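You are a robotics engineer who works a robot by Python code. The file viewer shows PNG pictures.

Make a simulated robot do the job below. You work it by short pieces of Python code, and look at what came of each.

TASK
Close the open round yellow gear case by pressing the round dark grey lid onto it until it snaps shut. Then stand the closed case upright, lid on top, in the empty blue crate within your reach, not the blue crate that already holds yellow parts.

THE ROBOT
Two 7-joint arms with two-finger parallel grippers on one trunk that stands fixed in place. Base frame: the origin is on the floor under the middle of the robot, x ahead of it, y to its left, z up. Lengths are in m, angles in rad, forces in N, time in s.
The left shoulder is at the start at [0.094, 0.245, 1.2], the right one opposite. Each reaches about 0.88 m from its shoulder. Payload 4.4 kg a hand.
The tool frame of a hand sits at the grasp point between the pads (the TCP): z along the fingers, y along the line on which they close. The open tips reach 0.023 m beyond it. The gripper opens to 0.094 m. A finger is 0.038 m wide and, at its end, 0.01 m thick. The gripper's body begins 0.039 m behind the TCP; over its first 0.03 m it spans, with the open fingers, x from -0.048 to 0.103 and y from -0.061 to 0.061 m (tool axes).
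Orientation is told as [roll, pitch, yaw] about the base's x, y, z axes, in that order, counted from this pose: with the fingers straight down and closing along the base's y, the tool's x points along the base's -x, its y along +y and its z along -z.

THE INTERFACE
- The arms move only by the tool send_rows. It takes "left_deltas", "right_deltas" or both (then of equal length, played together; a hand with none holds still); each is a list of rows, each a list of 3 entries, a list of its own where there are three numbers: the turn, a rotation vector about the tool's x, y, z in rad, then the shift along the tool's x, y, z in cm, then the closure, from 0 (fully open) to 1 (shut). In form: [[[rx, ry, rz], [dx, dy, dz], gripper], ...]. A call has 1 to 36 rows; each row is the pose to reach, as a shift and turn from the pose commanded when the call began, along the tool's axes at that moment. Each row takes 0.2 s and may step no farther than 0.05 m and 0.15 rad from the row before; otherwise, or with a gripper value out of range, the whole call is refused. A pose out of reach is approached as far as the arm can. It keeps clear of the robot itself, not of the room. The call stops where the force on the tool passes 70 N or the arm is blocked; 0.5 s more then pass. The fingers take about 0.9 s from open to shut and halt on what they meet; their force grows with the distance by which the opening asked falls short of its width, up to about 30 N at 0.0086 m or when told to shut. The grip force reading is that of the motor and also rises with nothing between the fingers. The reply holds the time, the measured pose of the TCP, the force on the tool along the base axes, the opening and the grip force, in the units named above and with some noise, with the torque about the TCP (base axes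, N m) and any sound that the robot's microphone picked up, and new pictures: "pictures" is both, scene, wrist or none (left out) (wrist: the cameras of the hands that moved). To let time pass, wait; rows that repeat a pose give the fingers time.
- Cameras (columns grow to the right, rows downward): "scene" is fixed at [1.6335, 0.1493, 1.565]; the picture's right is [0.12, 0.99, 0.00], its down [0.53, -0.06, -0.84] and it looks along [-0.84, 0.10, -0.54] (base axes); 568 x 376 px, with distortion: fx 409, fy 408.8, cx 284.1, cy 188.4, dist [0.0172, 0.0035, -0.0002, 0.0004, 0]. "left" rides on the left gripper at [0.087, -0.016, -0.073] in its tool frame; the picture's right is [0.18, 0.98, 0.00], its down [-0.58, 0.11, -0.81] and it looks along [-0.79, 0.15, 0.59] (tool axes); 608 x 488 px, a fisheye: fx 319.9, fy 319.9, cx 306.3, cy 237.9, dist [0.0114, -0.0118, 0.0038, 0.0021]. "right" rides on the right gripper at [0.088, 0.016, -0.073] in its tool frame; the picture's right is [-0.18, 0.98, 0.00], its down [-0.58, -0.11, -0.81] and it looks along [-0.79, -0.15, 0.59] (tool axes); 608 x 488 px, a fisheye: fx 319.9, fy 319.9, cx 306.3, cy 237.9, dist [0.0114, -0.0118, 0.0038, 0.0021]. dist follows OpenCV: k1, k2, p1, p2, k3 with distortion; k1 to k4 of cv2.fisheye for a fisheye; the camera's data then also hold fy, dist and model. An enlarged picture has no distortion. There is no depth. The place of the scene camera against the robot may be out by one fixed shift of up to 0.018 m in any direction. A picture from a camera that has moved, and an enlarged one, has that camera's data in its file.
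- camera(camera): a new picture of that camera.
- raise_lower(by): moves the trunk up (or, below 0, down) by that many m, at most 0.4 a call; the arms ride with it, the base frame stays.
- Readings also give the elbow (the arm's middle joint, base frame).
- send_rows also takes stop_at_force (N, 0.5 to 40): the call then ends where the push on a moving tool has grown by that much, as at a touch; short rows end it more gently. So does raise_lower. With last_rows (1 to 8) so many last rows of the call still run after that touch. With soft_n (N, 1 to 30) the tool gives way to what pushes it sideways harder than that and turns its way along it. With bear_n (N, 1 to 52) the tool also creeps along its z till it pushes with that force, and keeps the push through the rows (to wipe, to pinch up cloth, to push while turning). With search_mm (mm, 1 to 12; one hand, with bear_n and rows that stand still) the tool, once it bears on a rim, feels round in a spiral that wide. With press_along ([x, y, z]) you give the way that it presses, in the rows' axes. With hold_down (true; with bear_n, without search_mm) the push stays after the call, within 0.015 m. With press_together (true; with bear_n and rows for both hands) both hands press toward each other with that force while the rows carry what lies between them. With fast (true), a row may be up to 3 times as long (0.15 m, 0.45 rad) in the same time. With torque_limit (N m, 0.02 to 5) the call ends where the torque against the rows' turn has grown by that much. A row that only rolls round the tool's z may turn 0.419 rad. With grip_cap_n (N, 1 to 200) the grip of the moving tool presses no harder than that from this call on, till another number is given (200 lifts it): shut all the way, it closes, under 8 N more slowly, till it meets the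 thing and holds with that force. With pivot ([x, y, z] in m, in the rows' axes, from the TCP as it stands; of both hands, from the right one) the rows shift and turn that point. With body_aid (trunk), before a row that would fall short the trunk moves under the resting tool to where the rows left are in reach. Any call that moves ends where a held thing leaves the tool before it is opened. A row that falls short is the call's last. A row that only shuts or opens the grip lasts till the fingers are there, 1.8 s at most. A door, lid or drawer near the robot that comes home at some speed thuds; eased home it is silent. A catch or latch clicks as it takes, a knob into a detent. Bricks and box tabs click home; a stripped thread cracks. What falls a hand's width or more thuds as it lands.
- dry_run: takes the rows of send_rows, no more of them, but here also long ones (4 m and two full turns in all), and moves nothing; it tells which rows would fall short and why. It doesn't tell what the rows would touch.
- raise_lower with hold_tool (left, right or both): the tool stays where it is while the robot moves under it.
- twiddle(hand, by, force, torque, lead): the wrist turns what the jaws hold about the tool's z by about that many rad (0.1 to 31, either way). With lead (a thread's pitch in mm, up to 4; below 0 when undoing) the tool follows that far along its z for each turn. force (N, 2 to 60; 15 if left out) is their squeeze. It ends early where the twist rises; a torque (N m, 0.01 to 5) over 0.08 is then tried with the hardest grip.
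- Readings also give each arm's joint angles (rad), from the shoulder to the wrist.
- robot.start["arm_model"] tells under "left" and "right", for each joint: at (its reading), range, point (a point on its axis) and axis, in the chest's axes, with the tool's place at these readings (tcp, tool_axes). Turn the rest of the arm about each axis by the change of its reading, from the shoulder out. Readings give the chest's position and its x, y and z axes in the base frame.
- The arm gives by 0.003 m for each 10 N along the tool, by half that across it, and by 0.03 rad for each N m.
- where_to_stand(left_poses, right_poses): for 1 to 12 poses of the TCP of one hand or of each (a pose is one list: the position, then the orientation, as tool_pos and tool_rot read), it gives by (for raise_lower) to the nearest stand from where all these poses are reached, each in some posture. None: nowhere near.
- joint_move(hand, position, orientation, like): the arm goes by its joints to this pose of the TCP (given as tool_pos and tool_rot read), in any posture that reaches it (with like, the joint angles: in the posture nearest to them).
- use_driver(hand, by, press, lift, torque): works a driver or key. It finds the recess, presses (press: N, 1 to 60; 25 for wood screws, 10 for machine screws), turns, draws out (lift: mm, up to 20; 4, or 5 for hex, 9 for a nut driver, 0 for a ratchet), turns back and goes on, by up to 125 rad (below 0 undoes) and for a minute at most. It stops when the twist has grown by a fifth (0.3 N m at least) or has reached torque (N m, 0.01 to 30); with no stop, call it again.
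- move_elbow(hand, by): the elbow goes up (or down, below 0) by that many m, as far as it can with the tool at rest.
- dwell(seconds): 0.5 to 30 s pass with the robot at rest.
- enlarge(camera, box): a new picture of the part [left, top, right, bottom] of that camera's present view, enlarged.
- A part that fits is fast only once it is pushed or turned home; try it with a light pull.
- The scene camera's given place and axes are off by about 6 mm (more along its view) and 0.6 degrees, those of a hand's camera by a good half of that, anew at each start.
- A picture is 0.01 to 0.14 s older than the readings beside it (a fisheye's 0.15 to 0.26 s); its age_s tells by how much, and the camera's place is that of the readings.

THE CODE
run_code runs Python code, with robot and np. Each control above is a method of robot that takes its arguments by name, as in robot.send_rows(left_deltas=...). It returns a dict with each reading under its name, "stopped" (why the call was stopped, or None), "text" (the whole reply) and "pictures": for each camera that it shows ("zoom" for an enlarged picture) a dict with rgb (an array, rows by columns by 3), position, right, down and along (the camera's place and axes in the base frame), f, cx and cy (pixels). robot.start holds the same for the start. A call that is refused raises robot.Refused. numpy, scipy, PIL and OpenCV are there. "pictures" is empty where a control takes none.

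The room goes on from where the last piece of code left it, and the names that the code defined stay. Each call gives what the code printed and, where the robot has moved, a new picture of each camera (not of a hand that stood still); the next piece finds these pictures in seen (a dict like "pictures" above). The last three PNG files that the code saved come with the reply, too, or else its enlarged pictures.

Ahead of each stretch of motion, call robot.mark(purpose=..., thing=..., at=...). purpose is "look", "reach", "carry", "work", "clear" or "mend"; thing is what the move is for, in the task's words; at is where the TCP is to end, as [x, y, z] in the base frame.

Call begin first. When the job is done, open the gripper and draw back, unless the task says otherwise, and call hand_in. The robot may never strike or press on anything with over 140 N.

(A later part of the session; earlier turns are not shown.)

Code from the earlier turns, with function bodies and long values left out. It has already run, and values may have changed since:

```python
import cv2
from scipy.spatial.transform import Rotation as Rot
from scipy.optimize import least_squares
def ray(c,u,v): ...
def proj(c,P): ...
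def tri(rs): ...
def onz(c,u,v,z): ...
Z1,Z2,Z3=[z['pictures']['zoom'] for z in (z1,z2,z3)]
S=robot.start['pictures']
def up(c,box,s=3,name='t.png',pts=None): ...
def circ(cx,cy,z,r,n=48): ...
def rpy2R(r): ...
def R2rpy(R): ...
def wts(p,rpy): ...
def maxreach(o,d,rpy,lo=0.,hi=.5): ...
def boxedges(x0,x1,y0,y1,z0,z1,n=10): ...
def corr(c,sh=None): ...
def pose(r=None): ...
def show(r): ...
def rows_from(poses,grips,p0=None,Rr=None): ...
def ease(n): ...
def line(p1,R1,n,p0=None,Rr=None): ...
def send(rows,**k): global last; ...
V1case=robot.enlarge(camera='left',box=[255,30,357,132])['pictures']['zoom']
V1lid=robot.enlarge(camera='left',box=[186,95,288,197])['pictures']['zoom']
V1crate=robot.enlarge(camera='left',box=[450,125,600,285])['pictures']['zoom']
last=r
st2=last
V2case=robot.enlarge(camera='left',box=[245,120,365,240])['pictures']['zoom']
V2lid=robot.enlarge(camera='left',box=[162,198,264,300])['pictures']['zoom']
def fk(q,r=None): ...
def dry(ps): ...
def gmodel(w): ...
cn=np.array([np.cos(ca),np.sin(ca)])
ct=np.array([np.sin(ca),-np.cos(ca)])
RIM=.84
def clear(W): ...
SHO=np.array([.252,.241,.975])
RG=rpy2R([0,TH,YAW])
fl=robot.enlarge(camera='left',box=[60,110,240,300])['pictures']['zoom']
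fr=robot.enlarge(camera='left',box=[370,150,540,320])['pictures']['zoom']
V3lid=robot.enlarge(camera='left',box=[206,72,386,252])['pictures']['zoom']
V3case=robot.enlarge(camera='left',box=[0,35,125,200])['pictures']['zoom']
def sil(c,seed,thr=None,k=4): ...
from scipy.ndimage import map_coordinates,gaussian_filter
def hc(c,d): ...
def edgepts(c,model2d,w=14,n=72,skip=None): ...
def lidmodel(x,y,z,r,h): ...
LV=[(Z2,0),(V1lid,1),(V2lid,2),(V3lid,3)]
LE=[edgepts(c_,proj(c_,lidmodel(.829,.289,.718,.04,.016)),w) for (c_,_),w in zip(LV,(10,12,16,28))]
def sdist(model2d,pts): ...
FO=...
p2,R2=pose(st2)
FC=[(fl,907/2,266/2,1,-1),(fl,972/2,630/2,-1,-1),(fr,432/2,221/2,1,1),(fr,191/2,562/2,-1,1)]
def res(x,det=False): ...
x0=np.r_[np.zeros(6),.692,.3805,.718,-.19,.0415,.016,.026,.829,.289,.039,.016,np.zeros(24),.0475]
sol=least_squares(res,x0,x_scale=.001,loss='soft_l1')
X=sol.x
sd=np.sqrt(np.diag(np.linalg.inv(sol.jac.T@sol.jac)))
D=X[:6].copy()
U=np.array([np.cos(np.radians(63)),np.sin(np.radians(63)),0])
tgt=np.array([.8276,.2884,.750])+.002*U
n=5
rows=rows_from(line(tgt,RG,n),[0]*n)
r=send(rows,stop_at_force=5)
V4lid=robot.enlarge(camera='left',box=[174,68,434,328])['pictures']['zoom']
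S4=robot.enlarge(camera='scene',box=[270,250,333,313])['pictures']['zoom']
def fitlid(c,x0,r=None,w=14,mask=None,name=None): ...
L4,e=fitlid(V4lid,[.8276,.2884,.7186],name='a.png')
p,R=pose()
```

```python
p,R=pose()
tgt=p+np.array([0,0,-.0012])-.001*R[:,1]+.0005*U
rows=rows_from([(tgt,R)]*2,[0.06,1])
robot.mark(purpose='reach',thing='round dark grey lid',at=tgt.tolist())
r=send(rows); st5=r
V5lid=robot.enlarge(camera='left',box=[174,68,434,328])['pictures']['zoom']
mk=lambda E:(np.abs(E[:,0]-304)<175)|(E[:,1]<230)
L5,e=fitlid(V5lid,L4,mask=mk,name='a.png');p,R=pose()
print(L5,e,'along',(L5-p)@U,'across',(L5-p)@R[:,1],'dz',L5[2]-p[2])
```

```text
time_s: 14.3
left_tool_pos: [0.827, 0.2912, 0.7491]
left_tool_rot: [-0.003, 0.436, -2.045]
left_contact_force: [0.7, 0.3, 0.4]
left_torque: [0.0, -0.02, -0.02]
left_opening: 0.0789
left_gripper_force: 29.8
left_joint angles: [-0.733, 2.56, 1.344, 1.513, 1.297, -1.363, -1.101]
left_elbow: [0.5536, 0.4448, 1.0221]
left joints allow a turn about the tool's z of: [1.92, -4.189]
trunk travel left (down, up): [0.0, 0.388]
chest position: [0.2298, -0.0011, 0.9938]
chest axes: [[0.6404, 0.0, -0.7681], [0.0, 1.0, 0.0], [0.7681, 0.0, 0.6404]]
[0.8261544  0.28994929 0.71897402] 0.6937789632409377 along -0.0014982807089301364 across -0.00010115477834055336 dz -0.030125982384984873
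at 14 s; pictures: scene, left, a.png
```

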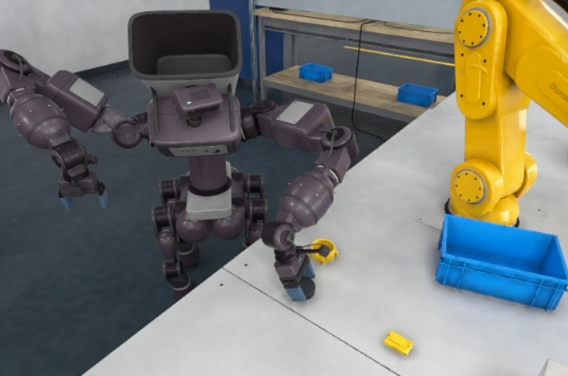

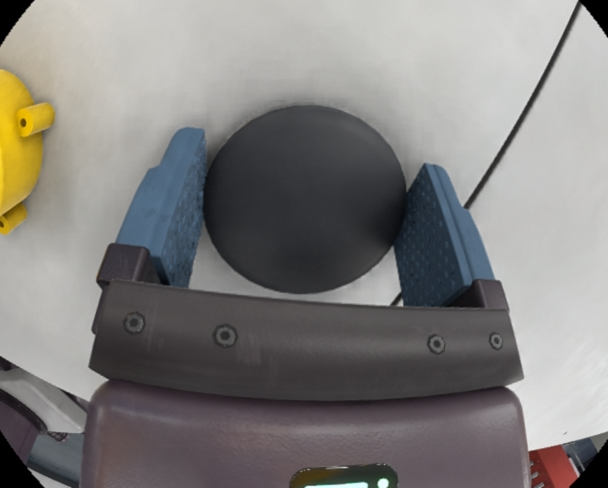

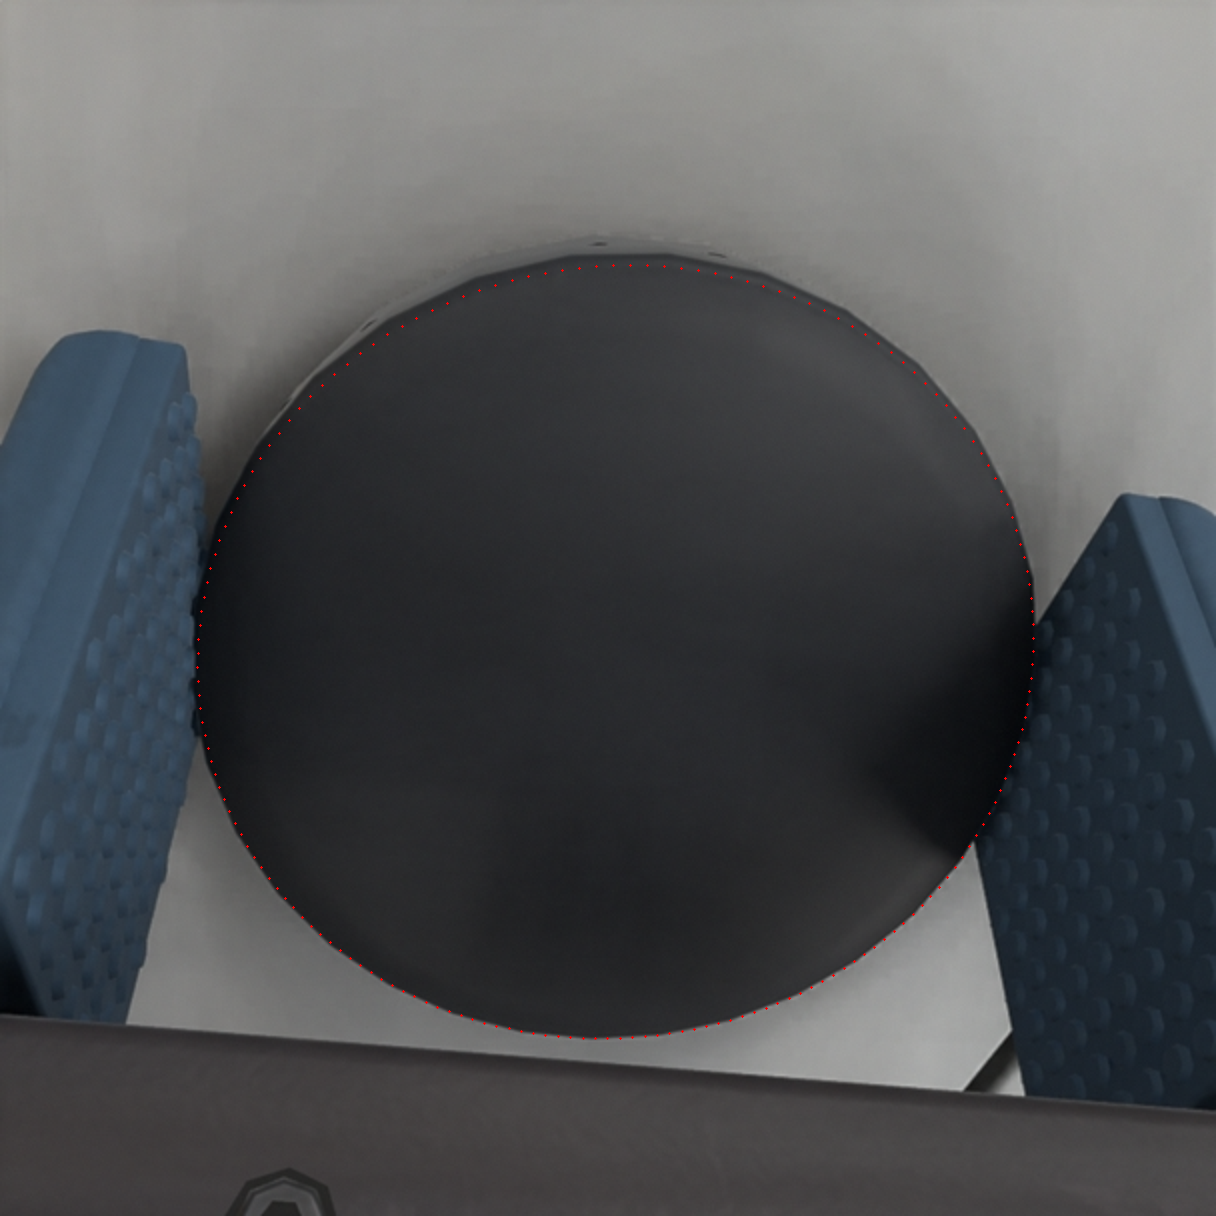

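```python
def bez(Ps,n):
    Ps=[np.array(p,float) for p in Ps]
    from math import comb
    m=len(Ps)-1;t=np.linspace(0,1,400)
    C=sum(np.outer(comb(m,i)*t**i*(1-t)**(m-i),Ps[i]) for i in range(m+1))
    s=np.r_[0,np.cumsum(np.linalg.norm(np.diff(C,axis=0),axis=1))];s/=s[-1]
    return np.stack([np.interp(ease(n),s,C[:,k]) for k in range(3)],1)
p5,R5=pose(st5);OFF=L5-p5
CASE=np.array([.6907,.3786,.7186])
tgt=np.r_[CASE[:2]-OFF[:2],.792]
path=bez([p5,p5+[0,0,.075],tgt+[0,0,.035],tgt],10)
print(np.round(np.c_[np.linalg.norm(path[:,:2]-CASE[:2],axis=1),path[:,2]-.03],3))
rows=rows_from([(q,R5) for q in path],[1]*10)
print(robot.dry_run(left_deltas=rows)['text'])
robot.mark(purpose='carry',thing='round dark grey lid',at=tgt.tolist())
r=send(rows); st6=r
V6=robot.enlarge(camera='left',box=[174,68,434,328])['pictures']['zoom']
V6b=robot.enlarge(camera='left',box=[240,45,360,165])['pictures']['zoom']
S6=robot.enlarge(camera='scene',box=[292,212,355,275])['pictures']['zoom']
```

```text
[[0.162 0.725]
 [0.157 0.739]
 [0.144 0.757]
 [0.12  0.771]
 [0.092 0.78 ]
 [0.062 0.783]
 [0.035 0.782]
 [0.013 0.777]
 [0.002 0.767]
 [0.002 0.762]]
every row is in reach
time_s: 16.7
left_tool_pos: [0.6906, 0.3797, 0.7902]
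left_tool_rot: [-0.003, 0.436, -2.045]
left_contact_force: [0.3, 0.7, -0.6]
left_torque: [-0.03, 0.02, 0.01]
left_opening: 0.0789
left_gripper_force: 29.9
left_joint angles: [-0.635, 2.112, 1.292, 2.04, 1.225, -1.435, -1.037]
left_elbow: [0.4359, 0.5585, 1.0543]
left joints allow a turn about the tool's z of: [1.92, -4.014]
trunk travel left (down, up): [0.0, 0.388]
chest position: [0.23, -0.001, 0.9933]
chest axes: [[0.6392, 0.0, -0.769], [-0.0001, 1.0, 0.0], [0.769, 0.0001, 0.6392]]
at 17 s; pictures: scene, left, 156_zoom.png, 157_zoom.png, 158_zoom.png
```

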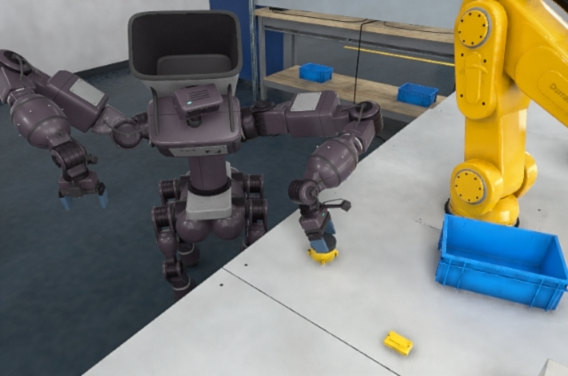

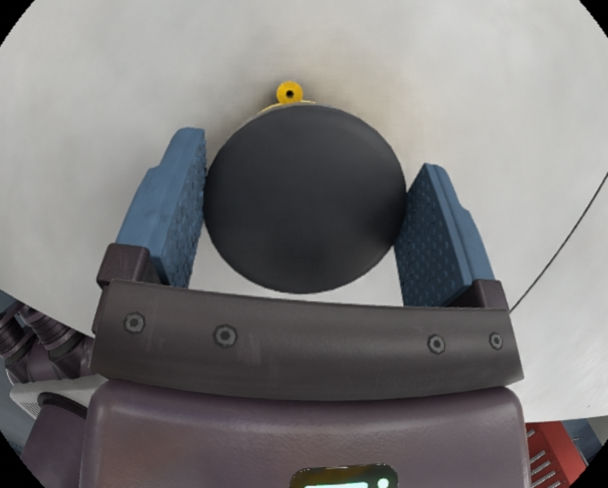

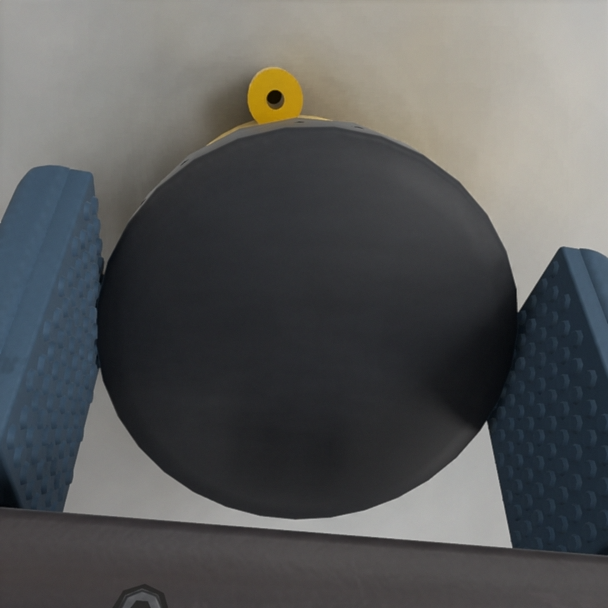

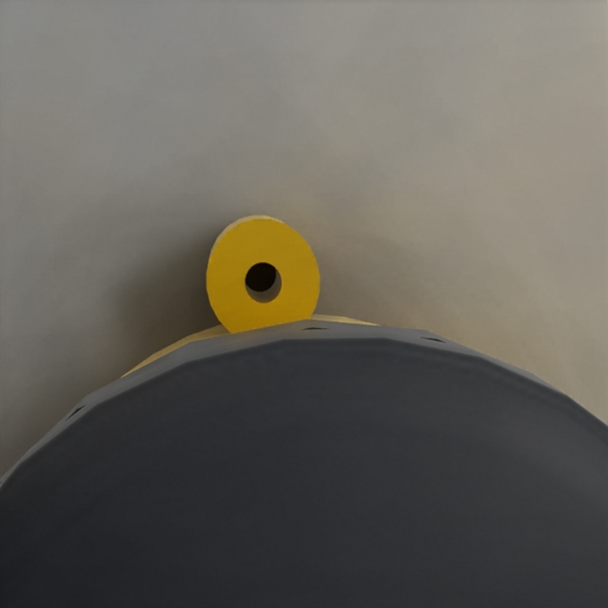

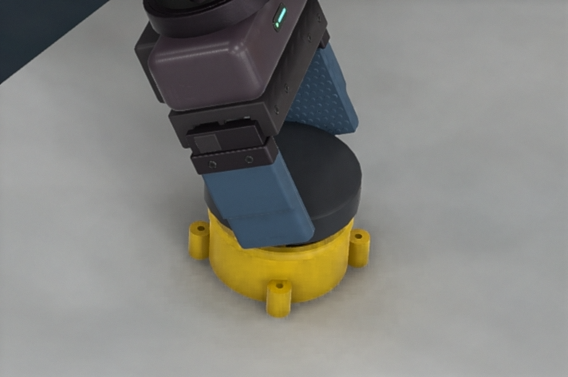

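```python
def fittop(c,x0,w=10,mask=mk):
    cc=hc(c,D);r=X[15]
    f=lambda x:proj(cc,circ(x[0],x[1],x[2]+.0155,r,180))
    E=edgepts(cc,f(x0),w,n=120);E=E[mask(E)]
    s=least_squares(lambda x:sdist(f(x),E),x0,x_scale=.001,loss='cauchy',f_scale=1.5)
    return s.x,np.median(np.abs(s.fun))
p,R=pose()
L6,e=fittop(V6,p+OFF);print(L6,e,L6-p,fittop(V5lid,L5)[0]-p5)
cb=hc(V6b,D)
lug=onz(cb,263.5,282.5,.7186+.0164);la=X[9]+np.pi/2
C6=lug-X[10]*np.array([np.cos(la),np.sin(la),0]);print('case',C6,'diff',C6-L6)
print('lid bottom edge radius',[round(np.linalg.norm((onz(cb,u,v,L6[2])-L6)[:2]),4) for u,v in [(78,405),(190,341),(314,319),(438,333),(553,393)]])
print('rim radius',[round(np.linalg.norm((onz(cb,u,v,.749)-C6)[:2]),4) for u,v in [(140,362),(200,331),(345,316)]])
c2=hc(V2case,D+X[17:41].reshape(4,6)[2])
for z in (.748,.750,.752):
    print(z,'inner',[round(np.linalg.norm((onz(c2,u,v,z)-CASE)[:2]),4) for u,v in [(308,279),(126,403),(492,405),(309,531)]],'outer',[round(np.linalg.norm((onz(c2,u,v,z)-CASE)[:2]),4) for u,v in [(96,385),(522,390)]])
```

```text
[0.68928616 0.37953659 0.7609312 ] 0.22516284445641277 [-0.00131384 -0.00016341 -0.0292688 ] [-0.00077    -0.00024901 -0.0296088 ]
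case [0.68925952 0.38028941 0.735     ] diff [-2.66444434e-05  7.52818081e-04 -2.59311998e-02]
lid bottom edge radius [np.float64(0.0397), np.float64(0.0399), np.float64(0.0399), np.float64(0.04), np.float64(0.0396)]
rim radius [np.float64(0.0383), np.float64(0.0387), np.float64(0.0385)]
0.748 inner [np.float64(0.0272), np.float64(0.0327), np.float64(0.0325), np.float64(0.0381)] outer [np.float64(0.0375), np.float64(0.0374)]
0.75 inner [np.float64(0.0289), np.float64(0.0323), np.float64(0.0321), np.float64(0.0356)] outer [np.float64(0.0373), np.float64(0.0372)]
0.752 inner [np.float64(0.0307), np.float64(0.032), np.float64(0.0318), np.float64(0.0331)] outer [np.float64(0.0372), np.float64(0.037)]
at 17 s; pictures: none, as the robot has not moved
```

```python
p,R=pose()
dxy=np.array([0,.0007,0])
zs=[.002,.005,.009,.012,.015,.017,.019,.021,.023]
rows=rows_from([(p+dxy-[0,0,z],R) for z in zs],[1]*len(zs))
robot.mark(purpose='carry',thing='round dark grey lid',at=(p+dxy-[0,0,.02]).tolist())
r=send(rows,stop_at_force=5); st7=r
V7=robot.enlarge(camera='left',box=[174,68,434,328])['pictures']['zoom']
S7=robot.enlarge(camera='scene',box=[292,212,355,275])['pictures']['zoom']
```

```text
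time_s: 18.8
left_tool_pos: [0.6909, 0.38, 0.7763]
left_tool_rot: [-0.003, 0.436, -2.045]
left_contact_force: [0.5, -0.2, -0.9]
left_torque: [-0.01, -0.01, 0.02]
left_opening: 0.0789
left_gripper_force: 29.2
left_joint angles: [-0.649, 2.128, 1.265, 2.028, 1.204, -1.401, -1.019]
left_elbow: [0.4393, 0.5563, 1.0501]
left joints allow a turn about the tool's z of: [1.92, -4.014]
trunk travel left (down, up): [0.0, 0.388]
chest position: [0.23, -0.0011, 0.9933]
chest axes: [[0.6392, 0.0, -0.769], [0.0, 1.0, 0.0], [0.769, 0.0, 0.6392]]
heard: snap
stopped in row 8 (left hand): the force on the tool changed by as much as was asked; the commanded pose now lies on the row's line, as far along as the tool got
at 19 s; pictures: scene, left, 161_zoom.png, 162_zoom.png
```

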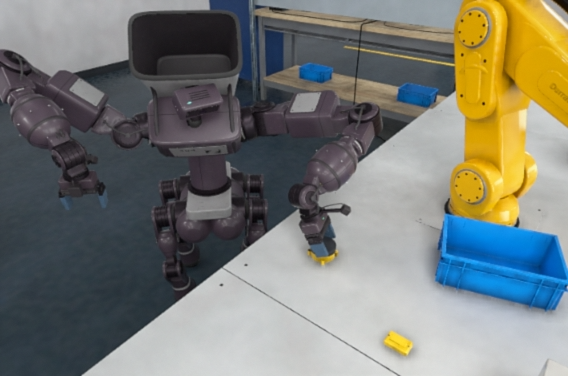

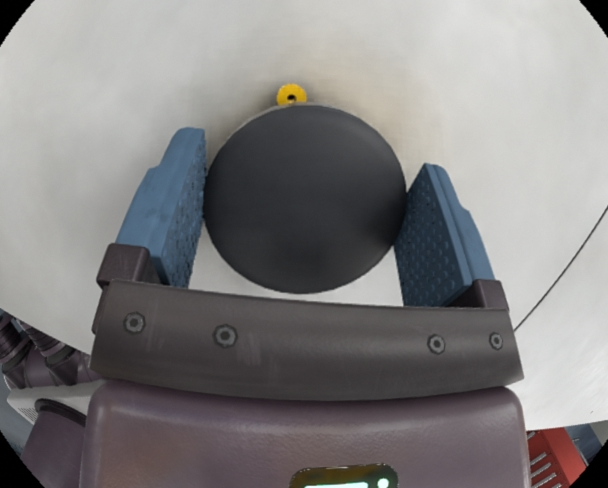

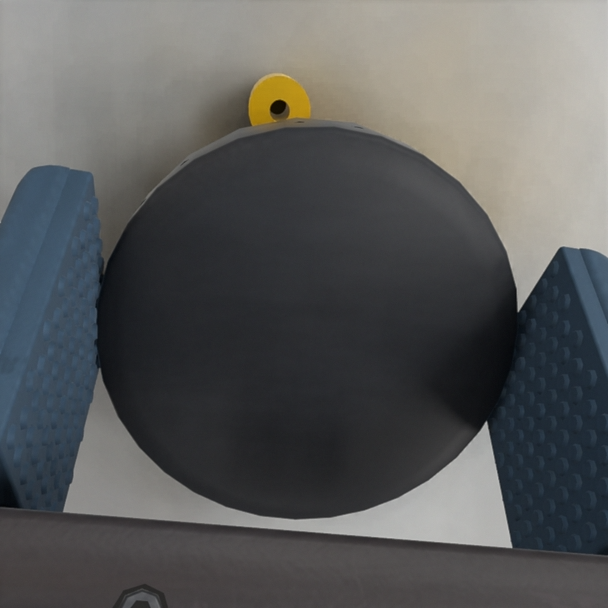

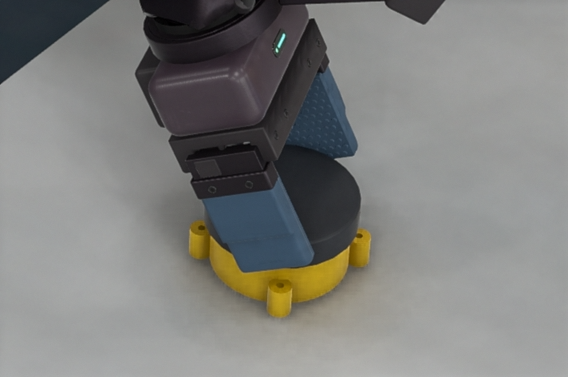

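```python
p,R=pose()
zs=np.arange(1,11)*.0016
rows=rows_from([(p-[0,0,z],R) for z in zs],[1]*len(zs))
robot.mark(purpose='work',thing='round dark grey lid',at=(p-[0,0,.007]).tolist())
r=send(rows,stop_at_force=22); st8=r
V8=robot.enlarge(camera='left',box=[174,68,434,328])['pictures']['zoom']
S8=robot.enlarge(camera='scene',box=[292,212,355,275])['pictures']['zoom']
p,R=pose();L8,e=fittop(V8,p+OFF);print(L8,e,L8-p)
```

```text
time_s: 20.9
left_tool_pos: [0.6906, 0.3795, 0.7761]
left_tool_rot: [-0.001, 0.439, -2.045]
left_contact_force: [-0.5, 0.3, 3.8]
left_torque: [-0.01, 0.01, 0.01]
left_opening: 0.0789
left_gripper_force: 29.4
left_joint angles: [-0.642, 2.129, 1.255, 2.03, 1.199, -1.401, -1.012]
left_elbow: [0.4426, 0.5559, 1.0489]
left joints allow a turn about the tool's z of: [1.92, -4.014]
trunk travel left (down, up): [0.0, 0.388]
chest position: [0.23, -0.0012, 0.9932]
chest axes: [[0.639, 0.0001, -0.7692], [0.0, 1.0, 0.0001], [0.7692, -0.0001, 0.639]]
stopped in row 8 (left hand): the force on the tool changed by as much as was asked; the commanded pose now lies on the row's line, as far along as the tool got
[0.6905908  0.37947364 0.74513101] 0.25808992479785 [-9.19987793e-06 -2.63639085e-05 -3.09689893e-02]
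at 21 s; pictures: scene, 165_zoom.png, 166_zoom.png
```

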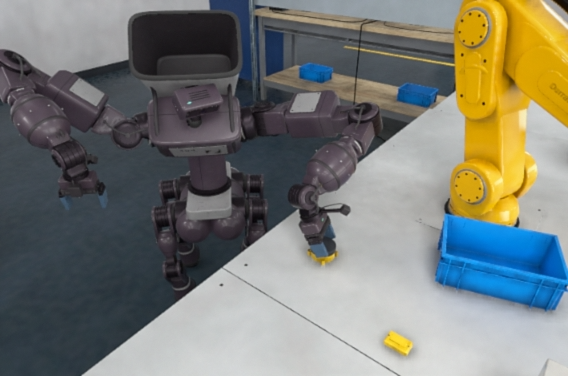

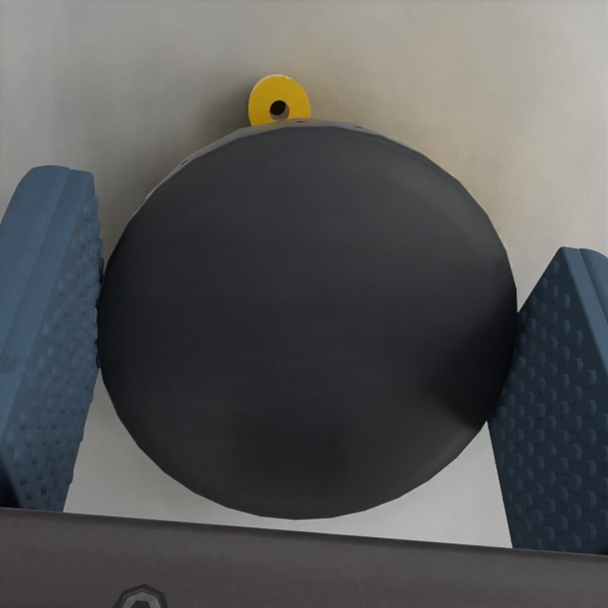

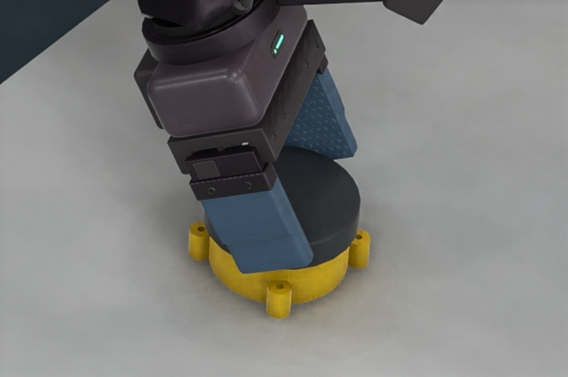

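```python
p,R=pose()
tgt=p+[0,0,.022]
rows=rows_from(line(tgt,R,4),[1]*4)
robot.mark(purpose='carry',thing='closed gear case',at=tgt.tolist())
r=send(rows); st9=r
V9=robot.enlarge(camera='left',box=[174,68,434,328])['pictures']['zoom']
S9=robot.enlarge(camera='scene',box=[292,212,355,275])['pictures']['zoom']
rc=robot.camera(camera='right')['pictures']['right'];print(proj(rc,pose()[0]-[0,0,.03]))
```

```text
time_s: 22.0
left_tool_pos: [0.6907, 0.3818, 0.7955]
left_tool_rot: [0.001, 0.439, -2.045]
left_contact_force: [0.2, -0.5, -0.5]
left_torque: [-0.02, 0.04, -0.01]
left_opening: 0.0789
left_gripper_force: 29.7
left_joint angles: [-0.602, 2.108, 1.269, 2.04, 1.229, -1.44, -1.042]
left_elbow: [0.4302, 0.5603, 1.0552]
left joints allow a turn about the tool's z of: [1.92, -4.014]
trunk travel left (down, up): [0.0, 0.388]
chest position: [0.23, -0.0011, 0.9933]
chest axes: [[0.6392, 0.0, -0.769], [0.0, 1.0, 0.0], [0.769, 0.0, 0.6392]]
[[731.79583134 211.40746288]]
at 22 s; pictures: scene, left, 169_zoom.png, 170_zoom.png
```

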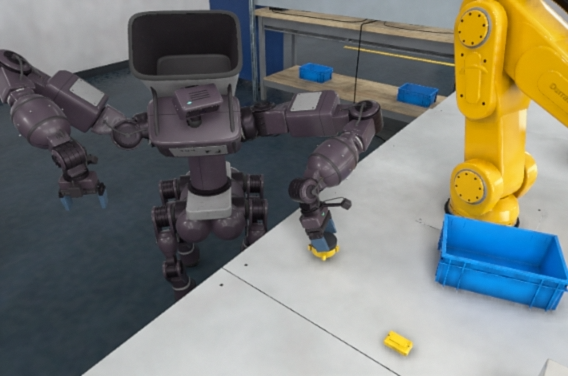

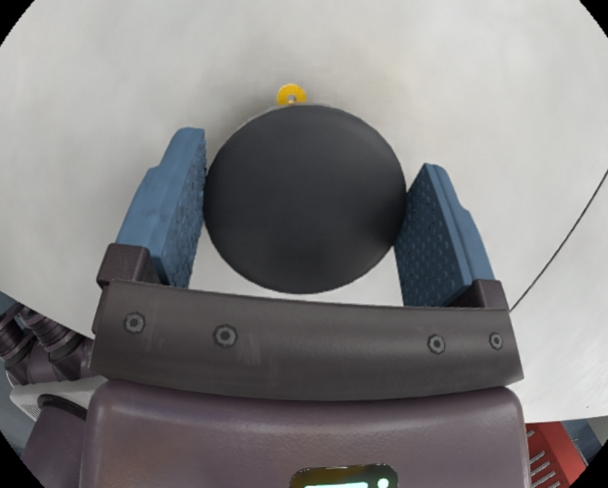

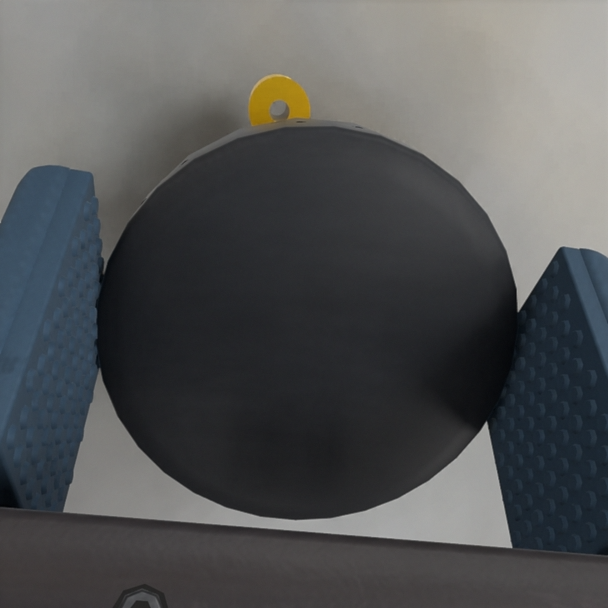

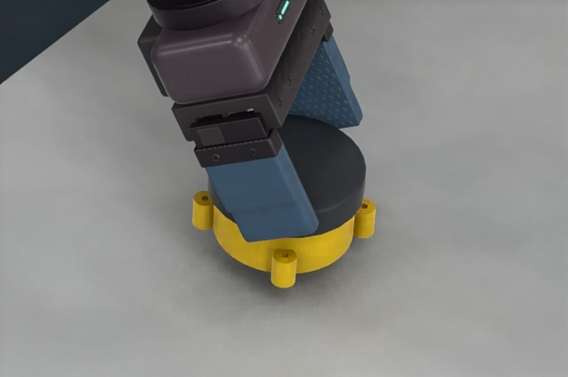

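```python
print('yellow hub',tri([ray(corr(S['scene']),468,187),ray(S['left'],540,267)]))
print('yellow fingers',tri([ray(S['left'],538,316),ray(V1crate,545,472)]))
p,R=pose()
Rg=R5.copy()
CM=np.vstack([circ(0,0,-.0575,.048),circ(0,0,-.04,.048)])@Rg
Mall=np.vstack(list(gmodel(.088).values())+[CM])
CI=np.array([.687,.760])
for nn,tt in [(.085,.076),(.09,.078),(.092,.08),(.095,.082)]:
    q=np.r_[CI+nn*cn+tt*ct,.78]
    print(np.round(q,4),round(clear(q+Mall@Rg.T).min(),4),round(np.linalg.norm(q-.162*Rg[:,2]-SHO),4),round(np.linalg.norm(q+[0,0,.14]-.162*Rg[:,2]-SHO),4),dry([(np.array([.72,.5,.93]),Rg),(q+[0,0,.14],Rg),(q,Rg)]))
Q=np.r_[CI+.09*cn+.078*ct,.78]
top=Q+[0,0,.135]
path=bez([p,p+[.005,.02,.15],top+[-.02,-.07,.035],top],17)
for q in path:
    W=q+Mall@Rg.T;n_=(W[:,:2]-CI)@cn;t_=(W[:,:2]-CI)@ct
    ov=(np.abs(n_+.005)<.02)|((np.abs(t_+.005)<.02)&(n_>0))
    print(np.round(q,3),round(W[ov,2].min()-RIM,3) if ov.any() else None)
rows=rows_from([(q,Rg) for q in path],[1]*len(path))
print(robot.dry_run(left_deltas=rows)['text'],np.linalg.norm(np.diff(path,axis=0),axis=1).max())
```

```text
yellow hub (array([0.59595353, 0.86372588, 0.87757994]), [np.float64(0.0028246093897490595), np.float64(0.0028246093897489853)])
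yellow fingers (array([0.80897012, 1.09078051, 0.88357043]), [np.float64(0.004076449666798584), np.float64(0.004076449666798017)])
[0.7931 0.8018 0.78  ] 0.011 0.7158 0.7201 every row is in reach
[0.7971 0.8054 0.78  ] 0.016 0.7212 0.7254 every row is in reach
[0.7998 0.8062 0.78  ] 0.018 0.7237 0.7279 every row is in reach
[0.8029 0.808  0.78  ] 0.021 0.7272 0.7314 left hand would fall short: row 2, 3 (row 2: the arm is stretched; short by 0.019 m and 0.0 rad; another posture of the arm reaches the last pose; with body_aid the robot looks for a place from which the rows are in reach)
[0.691 0.383 0.8  ] None
[0.692 0.386 0.814] None
[0.694 0.395 0.834] None
[0.698 0.412 0.856] None
[0.704 0.438 0.877] None
[0.712 0.47  0.895] None
[0.722 0.508 0.909] None
[0.732 0.548 0.92 ] None
[0.742 0.59  0.927] None
[0.752 0.631 0.931] 0.187
[0.762 0.671 0.933] 0.035
[0.772 0.708 0.932] 0.035
[0.78 0.74 0.93] 0.032
[0.787 0.768 0.926] 0.029
[0.792 0.788 0.921] 0.096
[0.796 0.801 0.917] 0.115
[0.797 0.805 0.915] 0.16
every row is in reach 0.0434778830479822
at 22 s; pictures: scene
```

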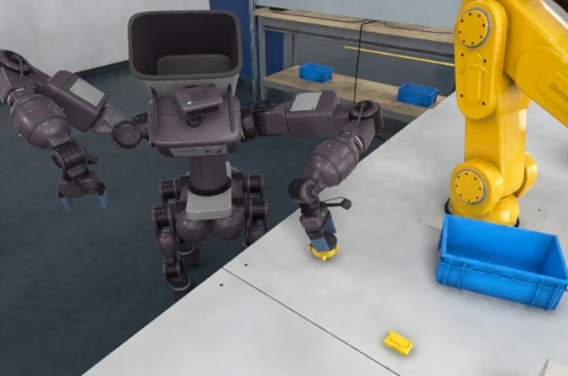

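```python
robot.mark(purpose='carry',thing='closed gear case',at=top.tolist())
r=send(rows); st10=r
S10=robot.enlarge(camera='scene',box=[380,130,568,320])['pictures']['zoom']
```

```text
time_s: 27.8
left_tool_pos: [0.7975, 0.8034, 0.9158]
left_tool_rot: [-0.01, 0.436, -2.046]
left_contact_force: [0.4, 1.1, -0.4]
left_torque: [0.03, 0.0, 0.02]
left_opening: 0.0789
left_gripper_force: 29.7
left_joint angles: [1.864, 1.503, -0.382, 0.576, 0.843, -1.47, -2.602]
left_elbow: [0.4918, 0.5446, 0.9873]
left joints allow a turn about the tool's z of: [0.349, -5.76]
trunk travel left (down, up): [0.0, 0.388]
chest position: [0.2304, -0.0, 0.9931]
chest axes: [[0.6378, -0.0002, -0.7702], [0.0001, 1.0, -0.0002], [0.7702, 0.0001, 0.6378]]
at 28 s; pictures: scene, left, 180_zoom.png
```

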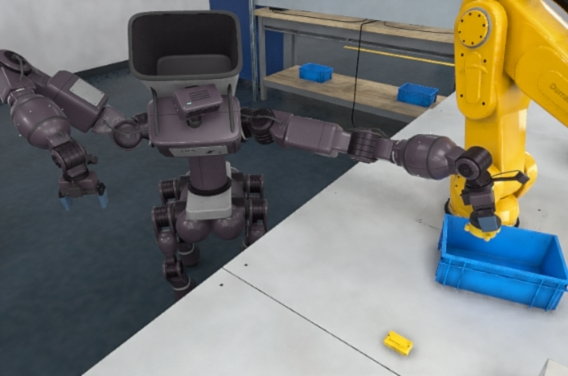

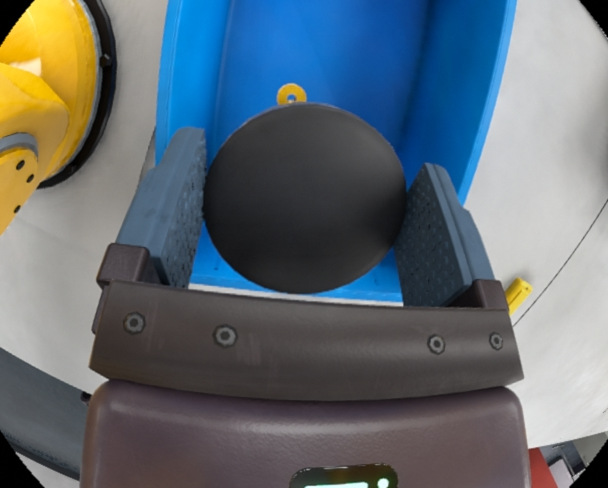

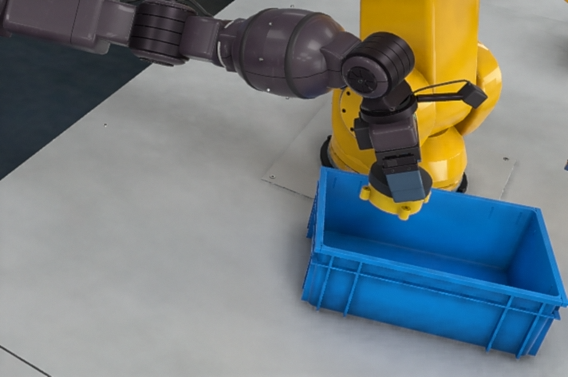

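```python
V10=seen['left']
def rect(n0,n1,t0,t1,z,k=60):
    s=np.linspace(0,1,k);P=[]
    for a_,b_ in [((n0,t0),(n1,t0)),((n1,t0),(n1,t1)),((n1,t1),(n0,t1)),((n0,t1),(n0,t0))]:
        for u in s:
            n_,t_=np.array(a_)*(1-u)+np.array(b_)*u;P.append(np.r_[CI+n_*cn+t_*ct,z])
    return np.array(P)
P=np.vstack([rect(0,.28,0,.18,.839),rect(-.009,.29,-.009,.19,.839)])
up(V10,(100,0,560,340),3,'a.png',proj(hc(V10,D),P))
V10b=robot.enlarge(camera='left',box=[175,210,415,330])['pictures']['zoom']
up(V10b,(0,150,608,450),2,'b.png',proj(hc(V10b,D),P))
S10b=robot.enlarge(camera='scene',box=[452,190,515,253])['pictures']['zoom']
up(S10b,(120,40,460,340),3,'c.png')
```

```text
at 28 s; pictures: a.png, b.png, c.png
```

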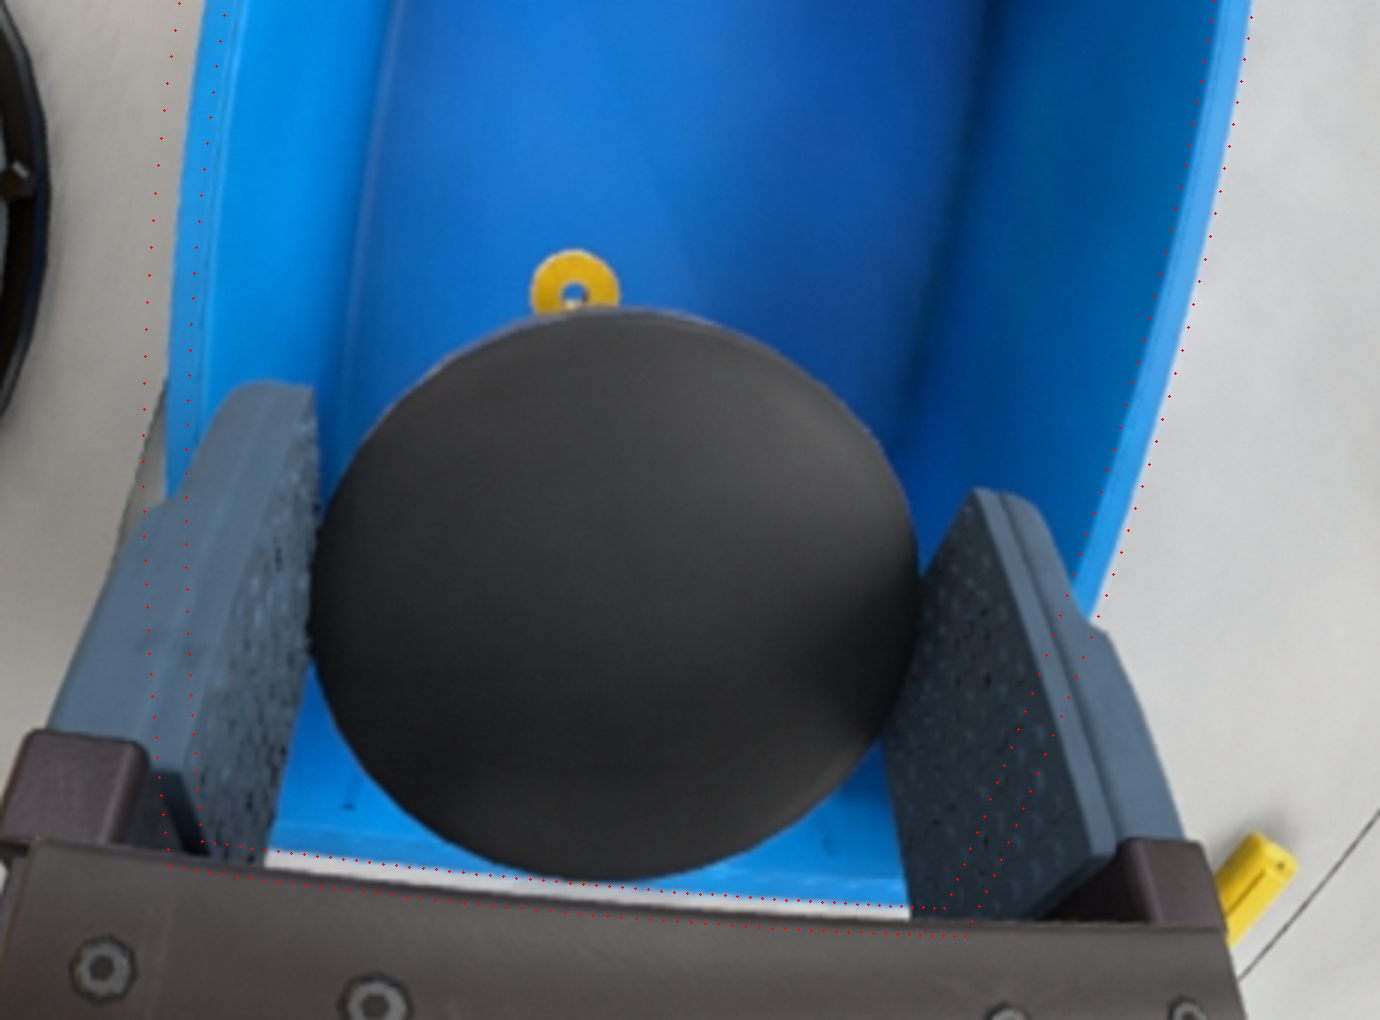

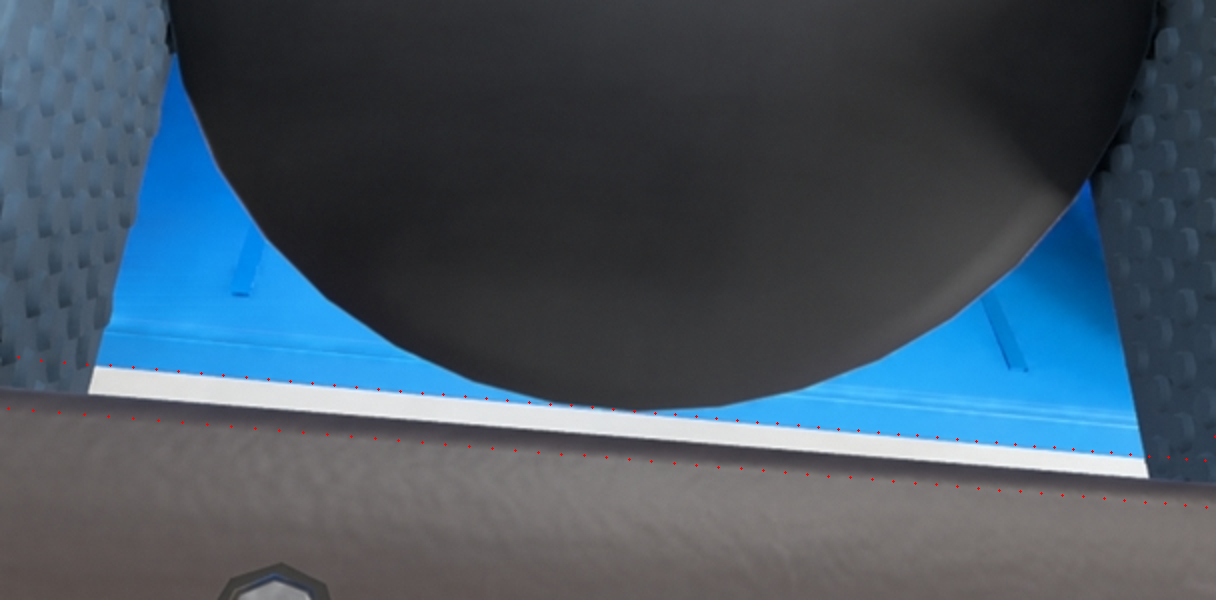

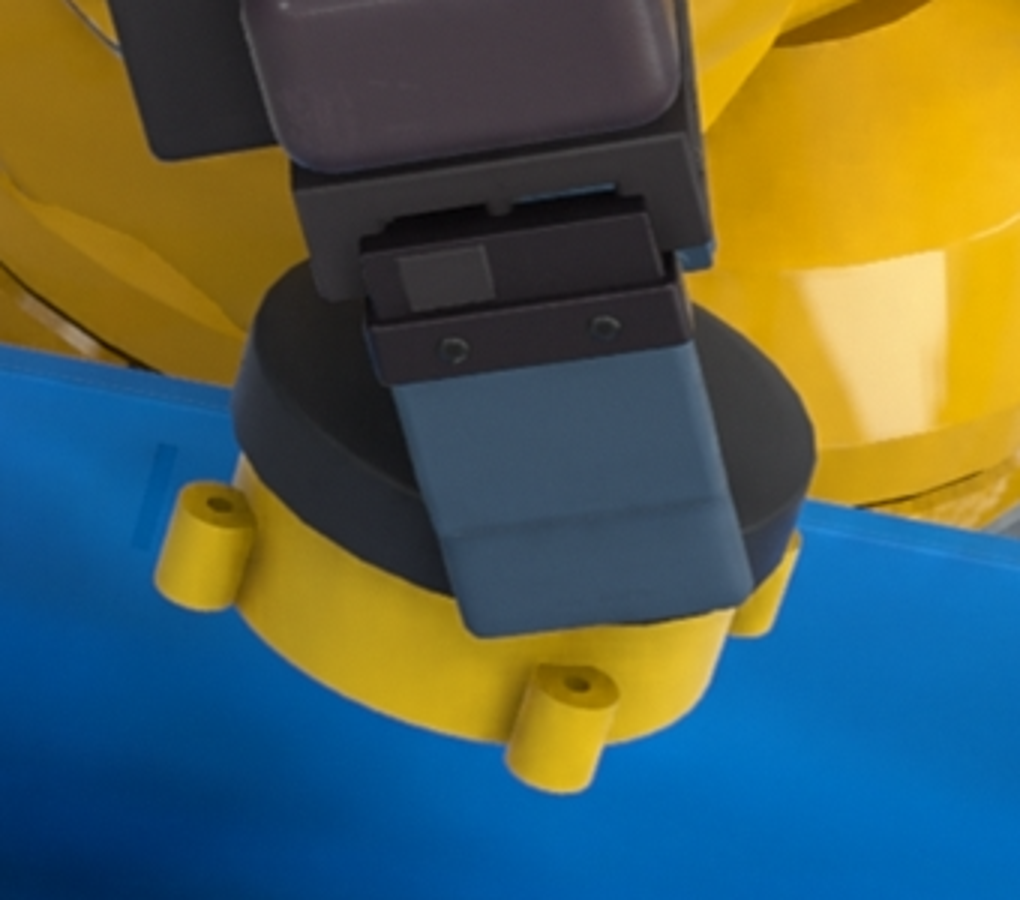

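```python
cc=hc(V10,D);cb=hc(V10b,D)
for z in (.835,.839):
    f=lambda c_,u,v:np.round([(onz(c_,u,v,z)[:2]-CI)@cn,(onz(c_,u,v,z)[:2]-CI)@ct],4).tolist()
    print(z,'end in',f(cb,60,150+163),f(cb,560,150+206),'left in/out',f(cc,100+212/3,100),f(cc,100+171/3,100),'right in/out',f(cc,100+1152/3,100),f(cc,100+1189/3,100))
q=np.array(last['left_joint angles'])
for j4 in (.576,.45,.35,.25,.15,.04):
    q[3]=j4;pp=fk(q)[2];print(j4,np.linalg.norm(pp[5]-pp[1]))
p,R=pose();CI2=CI+.008*cn+.005*ct
for nn,tt in [(.094,.078),(.097,.078),(.099,.079),(.102,.08)]:
    Q=np.r_[CI+nn*cn+tt*ct,.795]
    path=bez([p,np.r_[Q[:2],.86],Q],7)
    rows=rows_from([(k,Rg) for k in list(path)+[Q-[0,0,.025]]],[1]*8)
    qq=Q-[0,0,.016]-np.r_[CI2-CI,0]
    print(np.round(Q,4),round(clear(qq+Mall@Rg.T).min(),4),robot.dry_run(left_deltas=rows)['text'])
```

```text
0.835 end in [0.0038, 0.0188] [0.0046, 0.1662] left in/out [0.1179, 0.0026] [0.1176, -0.0056] right in/out [0.151, 0.1825] [0.154, 0.1919]
0.839 end in [0.0068, 0.0198] [0.0076, 0.1638] left in/out [0.1183, 0.004] [0.118, -0.004] right in/out [0.1506, 0.1798] [0.1536, 0.1889]
0.576 0.708353390167492
0.45 0.7159838877301923
0.35 0.7200220829289863
0.25 0.7222633171500442
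0.15 0.7227019675778322
0.04 0.721101330573616
[0.7989 0.8089 0.795 ] 0.012 every row is in reach
[0.8003 0.8116 0.795 ] 0.0148 every row is in reach
[0.8021 0.8129 0.795 ] 0.0158 every row is in reach
[0.8043 0.8152 0.795 ] 0.0168 every row is in reach
at 28 s; pictures: scene
```

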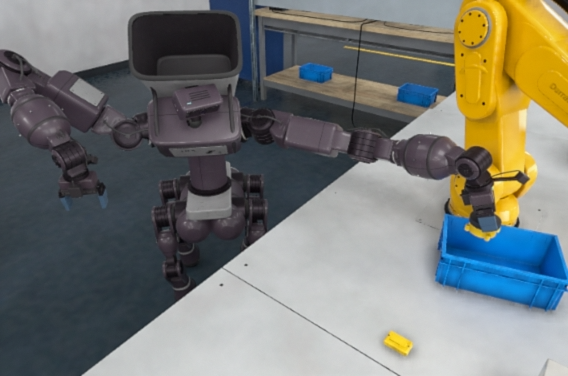

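```python
p,R=pose()
Q=np.r_[CI+.097*cn+.079*ct,.803]
path=bez([p,np.r_[Q[:2],.86],Q],8)
robot.mark(purpose='carry',thing='closed gear case',at=[Q[0],Q[1],.779])
r=send(rows_from([(k,Rg) for k in path],[1]*8))
p,R=pose()
if r['stopped'] is None and np.linalg.norm(r['left_contact_force'])<3 and np.linalg.norm(p-Q)<.005:
    zs=[.004,.008,.012,.015,.017,.019,.021,.023,.025,.027,.029,.031,.033]
    r=send(rows_from([(p-[0,0,z],R) for z in zs],[1]*len(zs)),stop_at_force=3)
st11=r
S11=robot.enlarge(camera='scene',box=[400,170,568,320])['pictures']['zoom']
```

```text
time_s: 29.7
left_tool_pos: [0.8018, 0.8126, 0.8032]
left_tool_rot: [0.003, 0.43, -2.044]
left_contact_force: [0.2, 0.2, -0.4]
left_torque: [-0.05, -0.01, -0.03]
left_opening: 0.0789
left_gripper_force: 29.8
left_joint angles: [1.686, 1.412, -0.33, 0.489, 0.894, -1.274, -2.595]
left_elbow: [0.4955, 0.5405, 0.9357]
left joints allow a turn about the tool's z of: [0.349, -5.76]
trunk travel left (down, up): [0.0, 0.388]
chest position: [0.2305, 0.0001, 0.993]
chest axes: [[0.6376, -0.0002, -0.7703], [0.0001, 1.0, -0.0002], [0.7703, 0.0001, 0.6376]]
time_s: 32.4
left_tool_pos: [0.8012, 0.8133, 0.7795]
left_tool_rot: [0.001, 0.434, -2.043]
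left_contact_force: [0.5, 0.8, 2.6]
left_torque: [0.11, -0.01, -0.04]
left_opening: 0.0789
left_gripper_force: 29.8
left_joint angles: [1.665, 1.388, -0.326, 0.461, 0.894, -1.23, -2.601]
left_elbow: [0.4947, 0.5354, 0.9256]
left joints allow a turn about the tool's z of: [0.349, -5.76]
trunk travel left (down, up): [0.001, 0.389]
chest position: [0.2302, -0.0003, 0.9931]
chest axes: [[0.6379, 0.0001, -0.7701], [0.0, 1.0, 0.0002], [0.7701, -0.0001, 0.6379]]
stopped in row 11 (left hand): the force on the tool changed by as much as was asked; the commanded pose now lies on the row's line, as far along as the tool got
at 32 s; pictures: scene, left, 191_zoom.png
```

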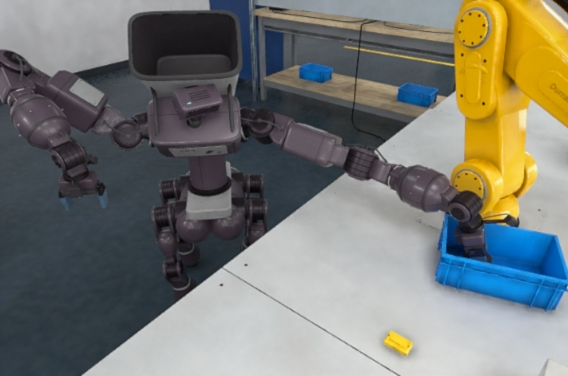

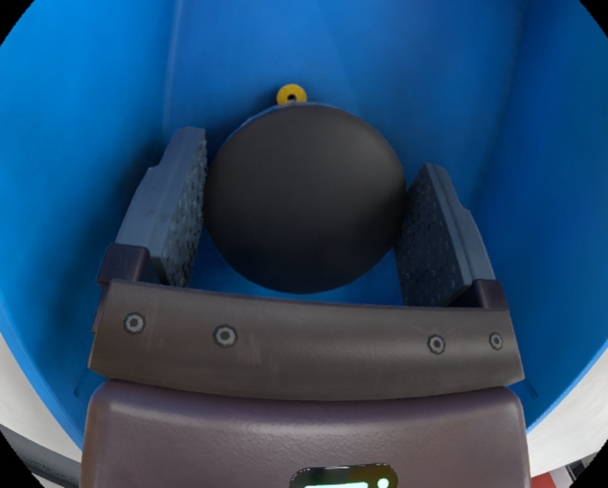

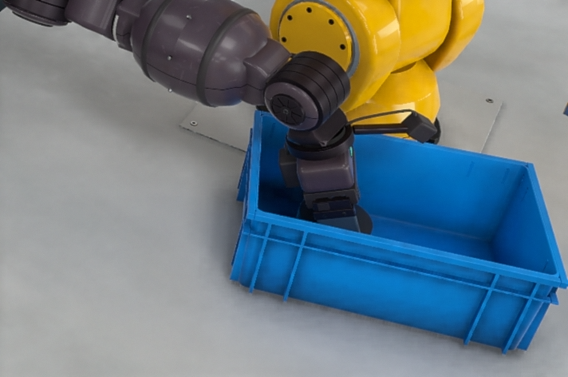

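```python
p,R=pose()
end=np.array([.755,.725,.98])
path=bez([p,p+[0,0,.10],p+[0,-.005,.17],end],10)
print([round(clear(k-np.r_[CI2-CI,0]+np.vstack(list(gmodel(.094).values()))@R.T).min(),3) for k in path])
rows=rows_from([(p,R)]+[(k,R) for k in path],[0]*11)
t=robot.dry_run(left_deltas=rows)['text'];print(t)
if t.startswith('every'):
    robot.mark(purpose='clear',thing='closed gear case',at=end.tolist())
    r=send(rows)
    lc=robot.camera(camera='left')['pictures']['left'];u,v=proj(lc,np.array([.80,.812,.75]))[0];print(u,v)
    V12=robot.enlarge(camera='left',box=[int(u-75),max(0,int(v-75)),int(u+75),int(v+75)])['pictures']['zoom']
    S12=robot.enlarge(camera='scene',box=[408,190,568,330])['pictures']['zoom']
```

```text
[np.float64(0.012), np.float64(0.012), np.float64(0.012), np.float64(0.012), np.float64(0.035), np.float64(0.066), np.float64(0.089), np.float64(0.102), np.float64(0.109), np.float64(0.111)]
every row is in reach
time_s: 36.0
left_tool_pos: [0.7552, 0.7228, 0.979]
left_tool_rot: [0.001, 0.434, -2.043]
left_contact_force: [0.4, 0.2, -0.5]
left_torque: [-0.01, 0.03, 0.03]
left_opening: 0.0935
left_gripper_force: 0.1
left_joint angles: [1.381, 1.754, -0.141, 1.143, 1.159, -1.642, -2.251]
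left_elbow: [0.4028, 0.5894, 1.0135]
left joints allow a turn about the tool's z of: [0.698, -6.283]
trunk travel left (down, up): [0.001, 0.389]
chest position: [0.2303, -0.0002, 0.9932]
chest axes: [[0.638, 0.0001, -0.77], [0.0, 1.0, 0.0001], [0.77, -0.0001, 0.638]]
303.58861562285995 30.37137111214105
at 36 s; pictures: scene, left, 196_zoom.png, 197_zoom.png
```

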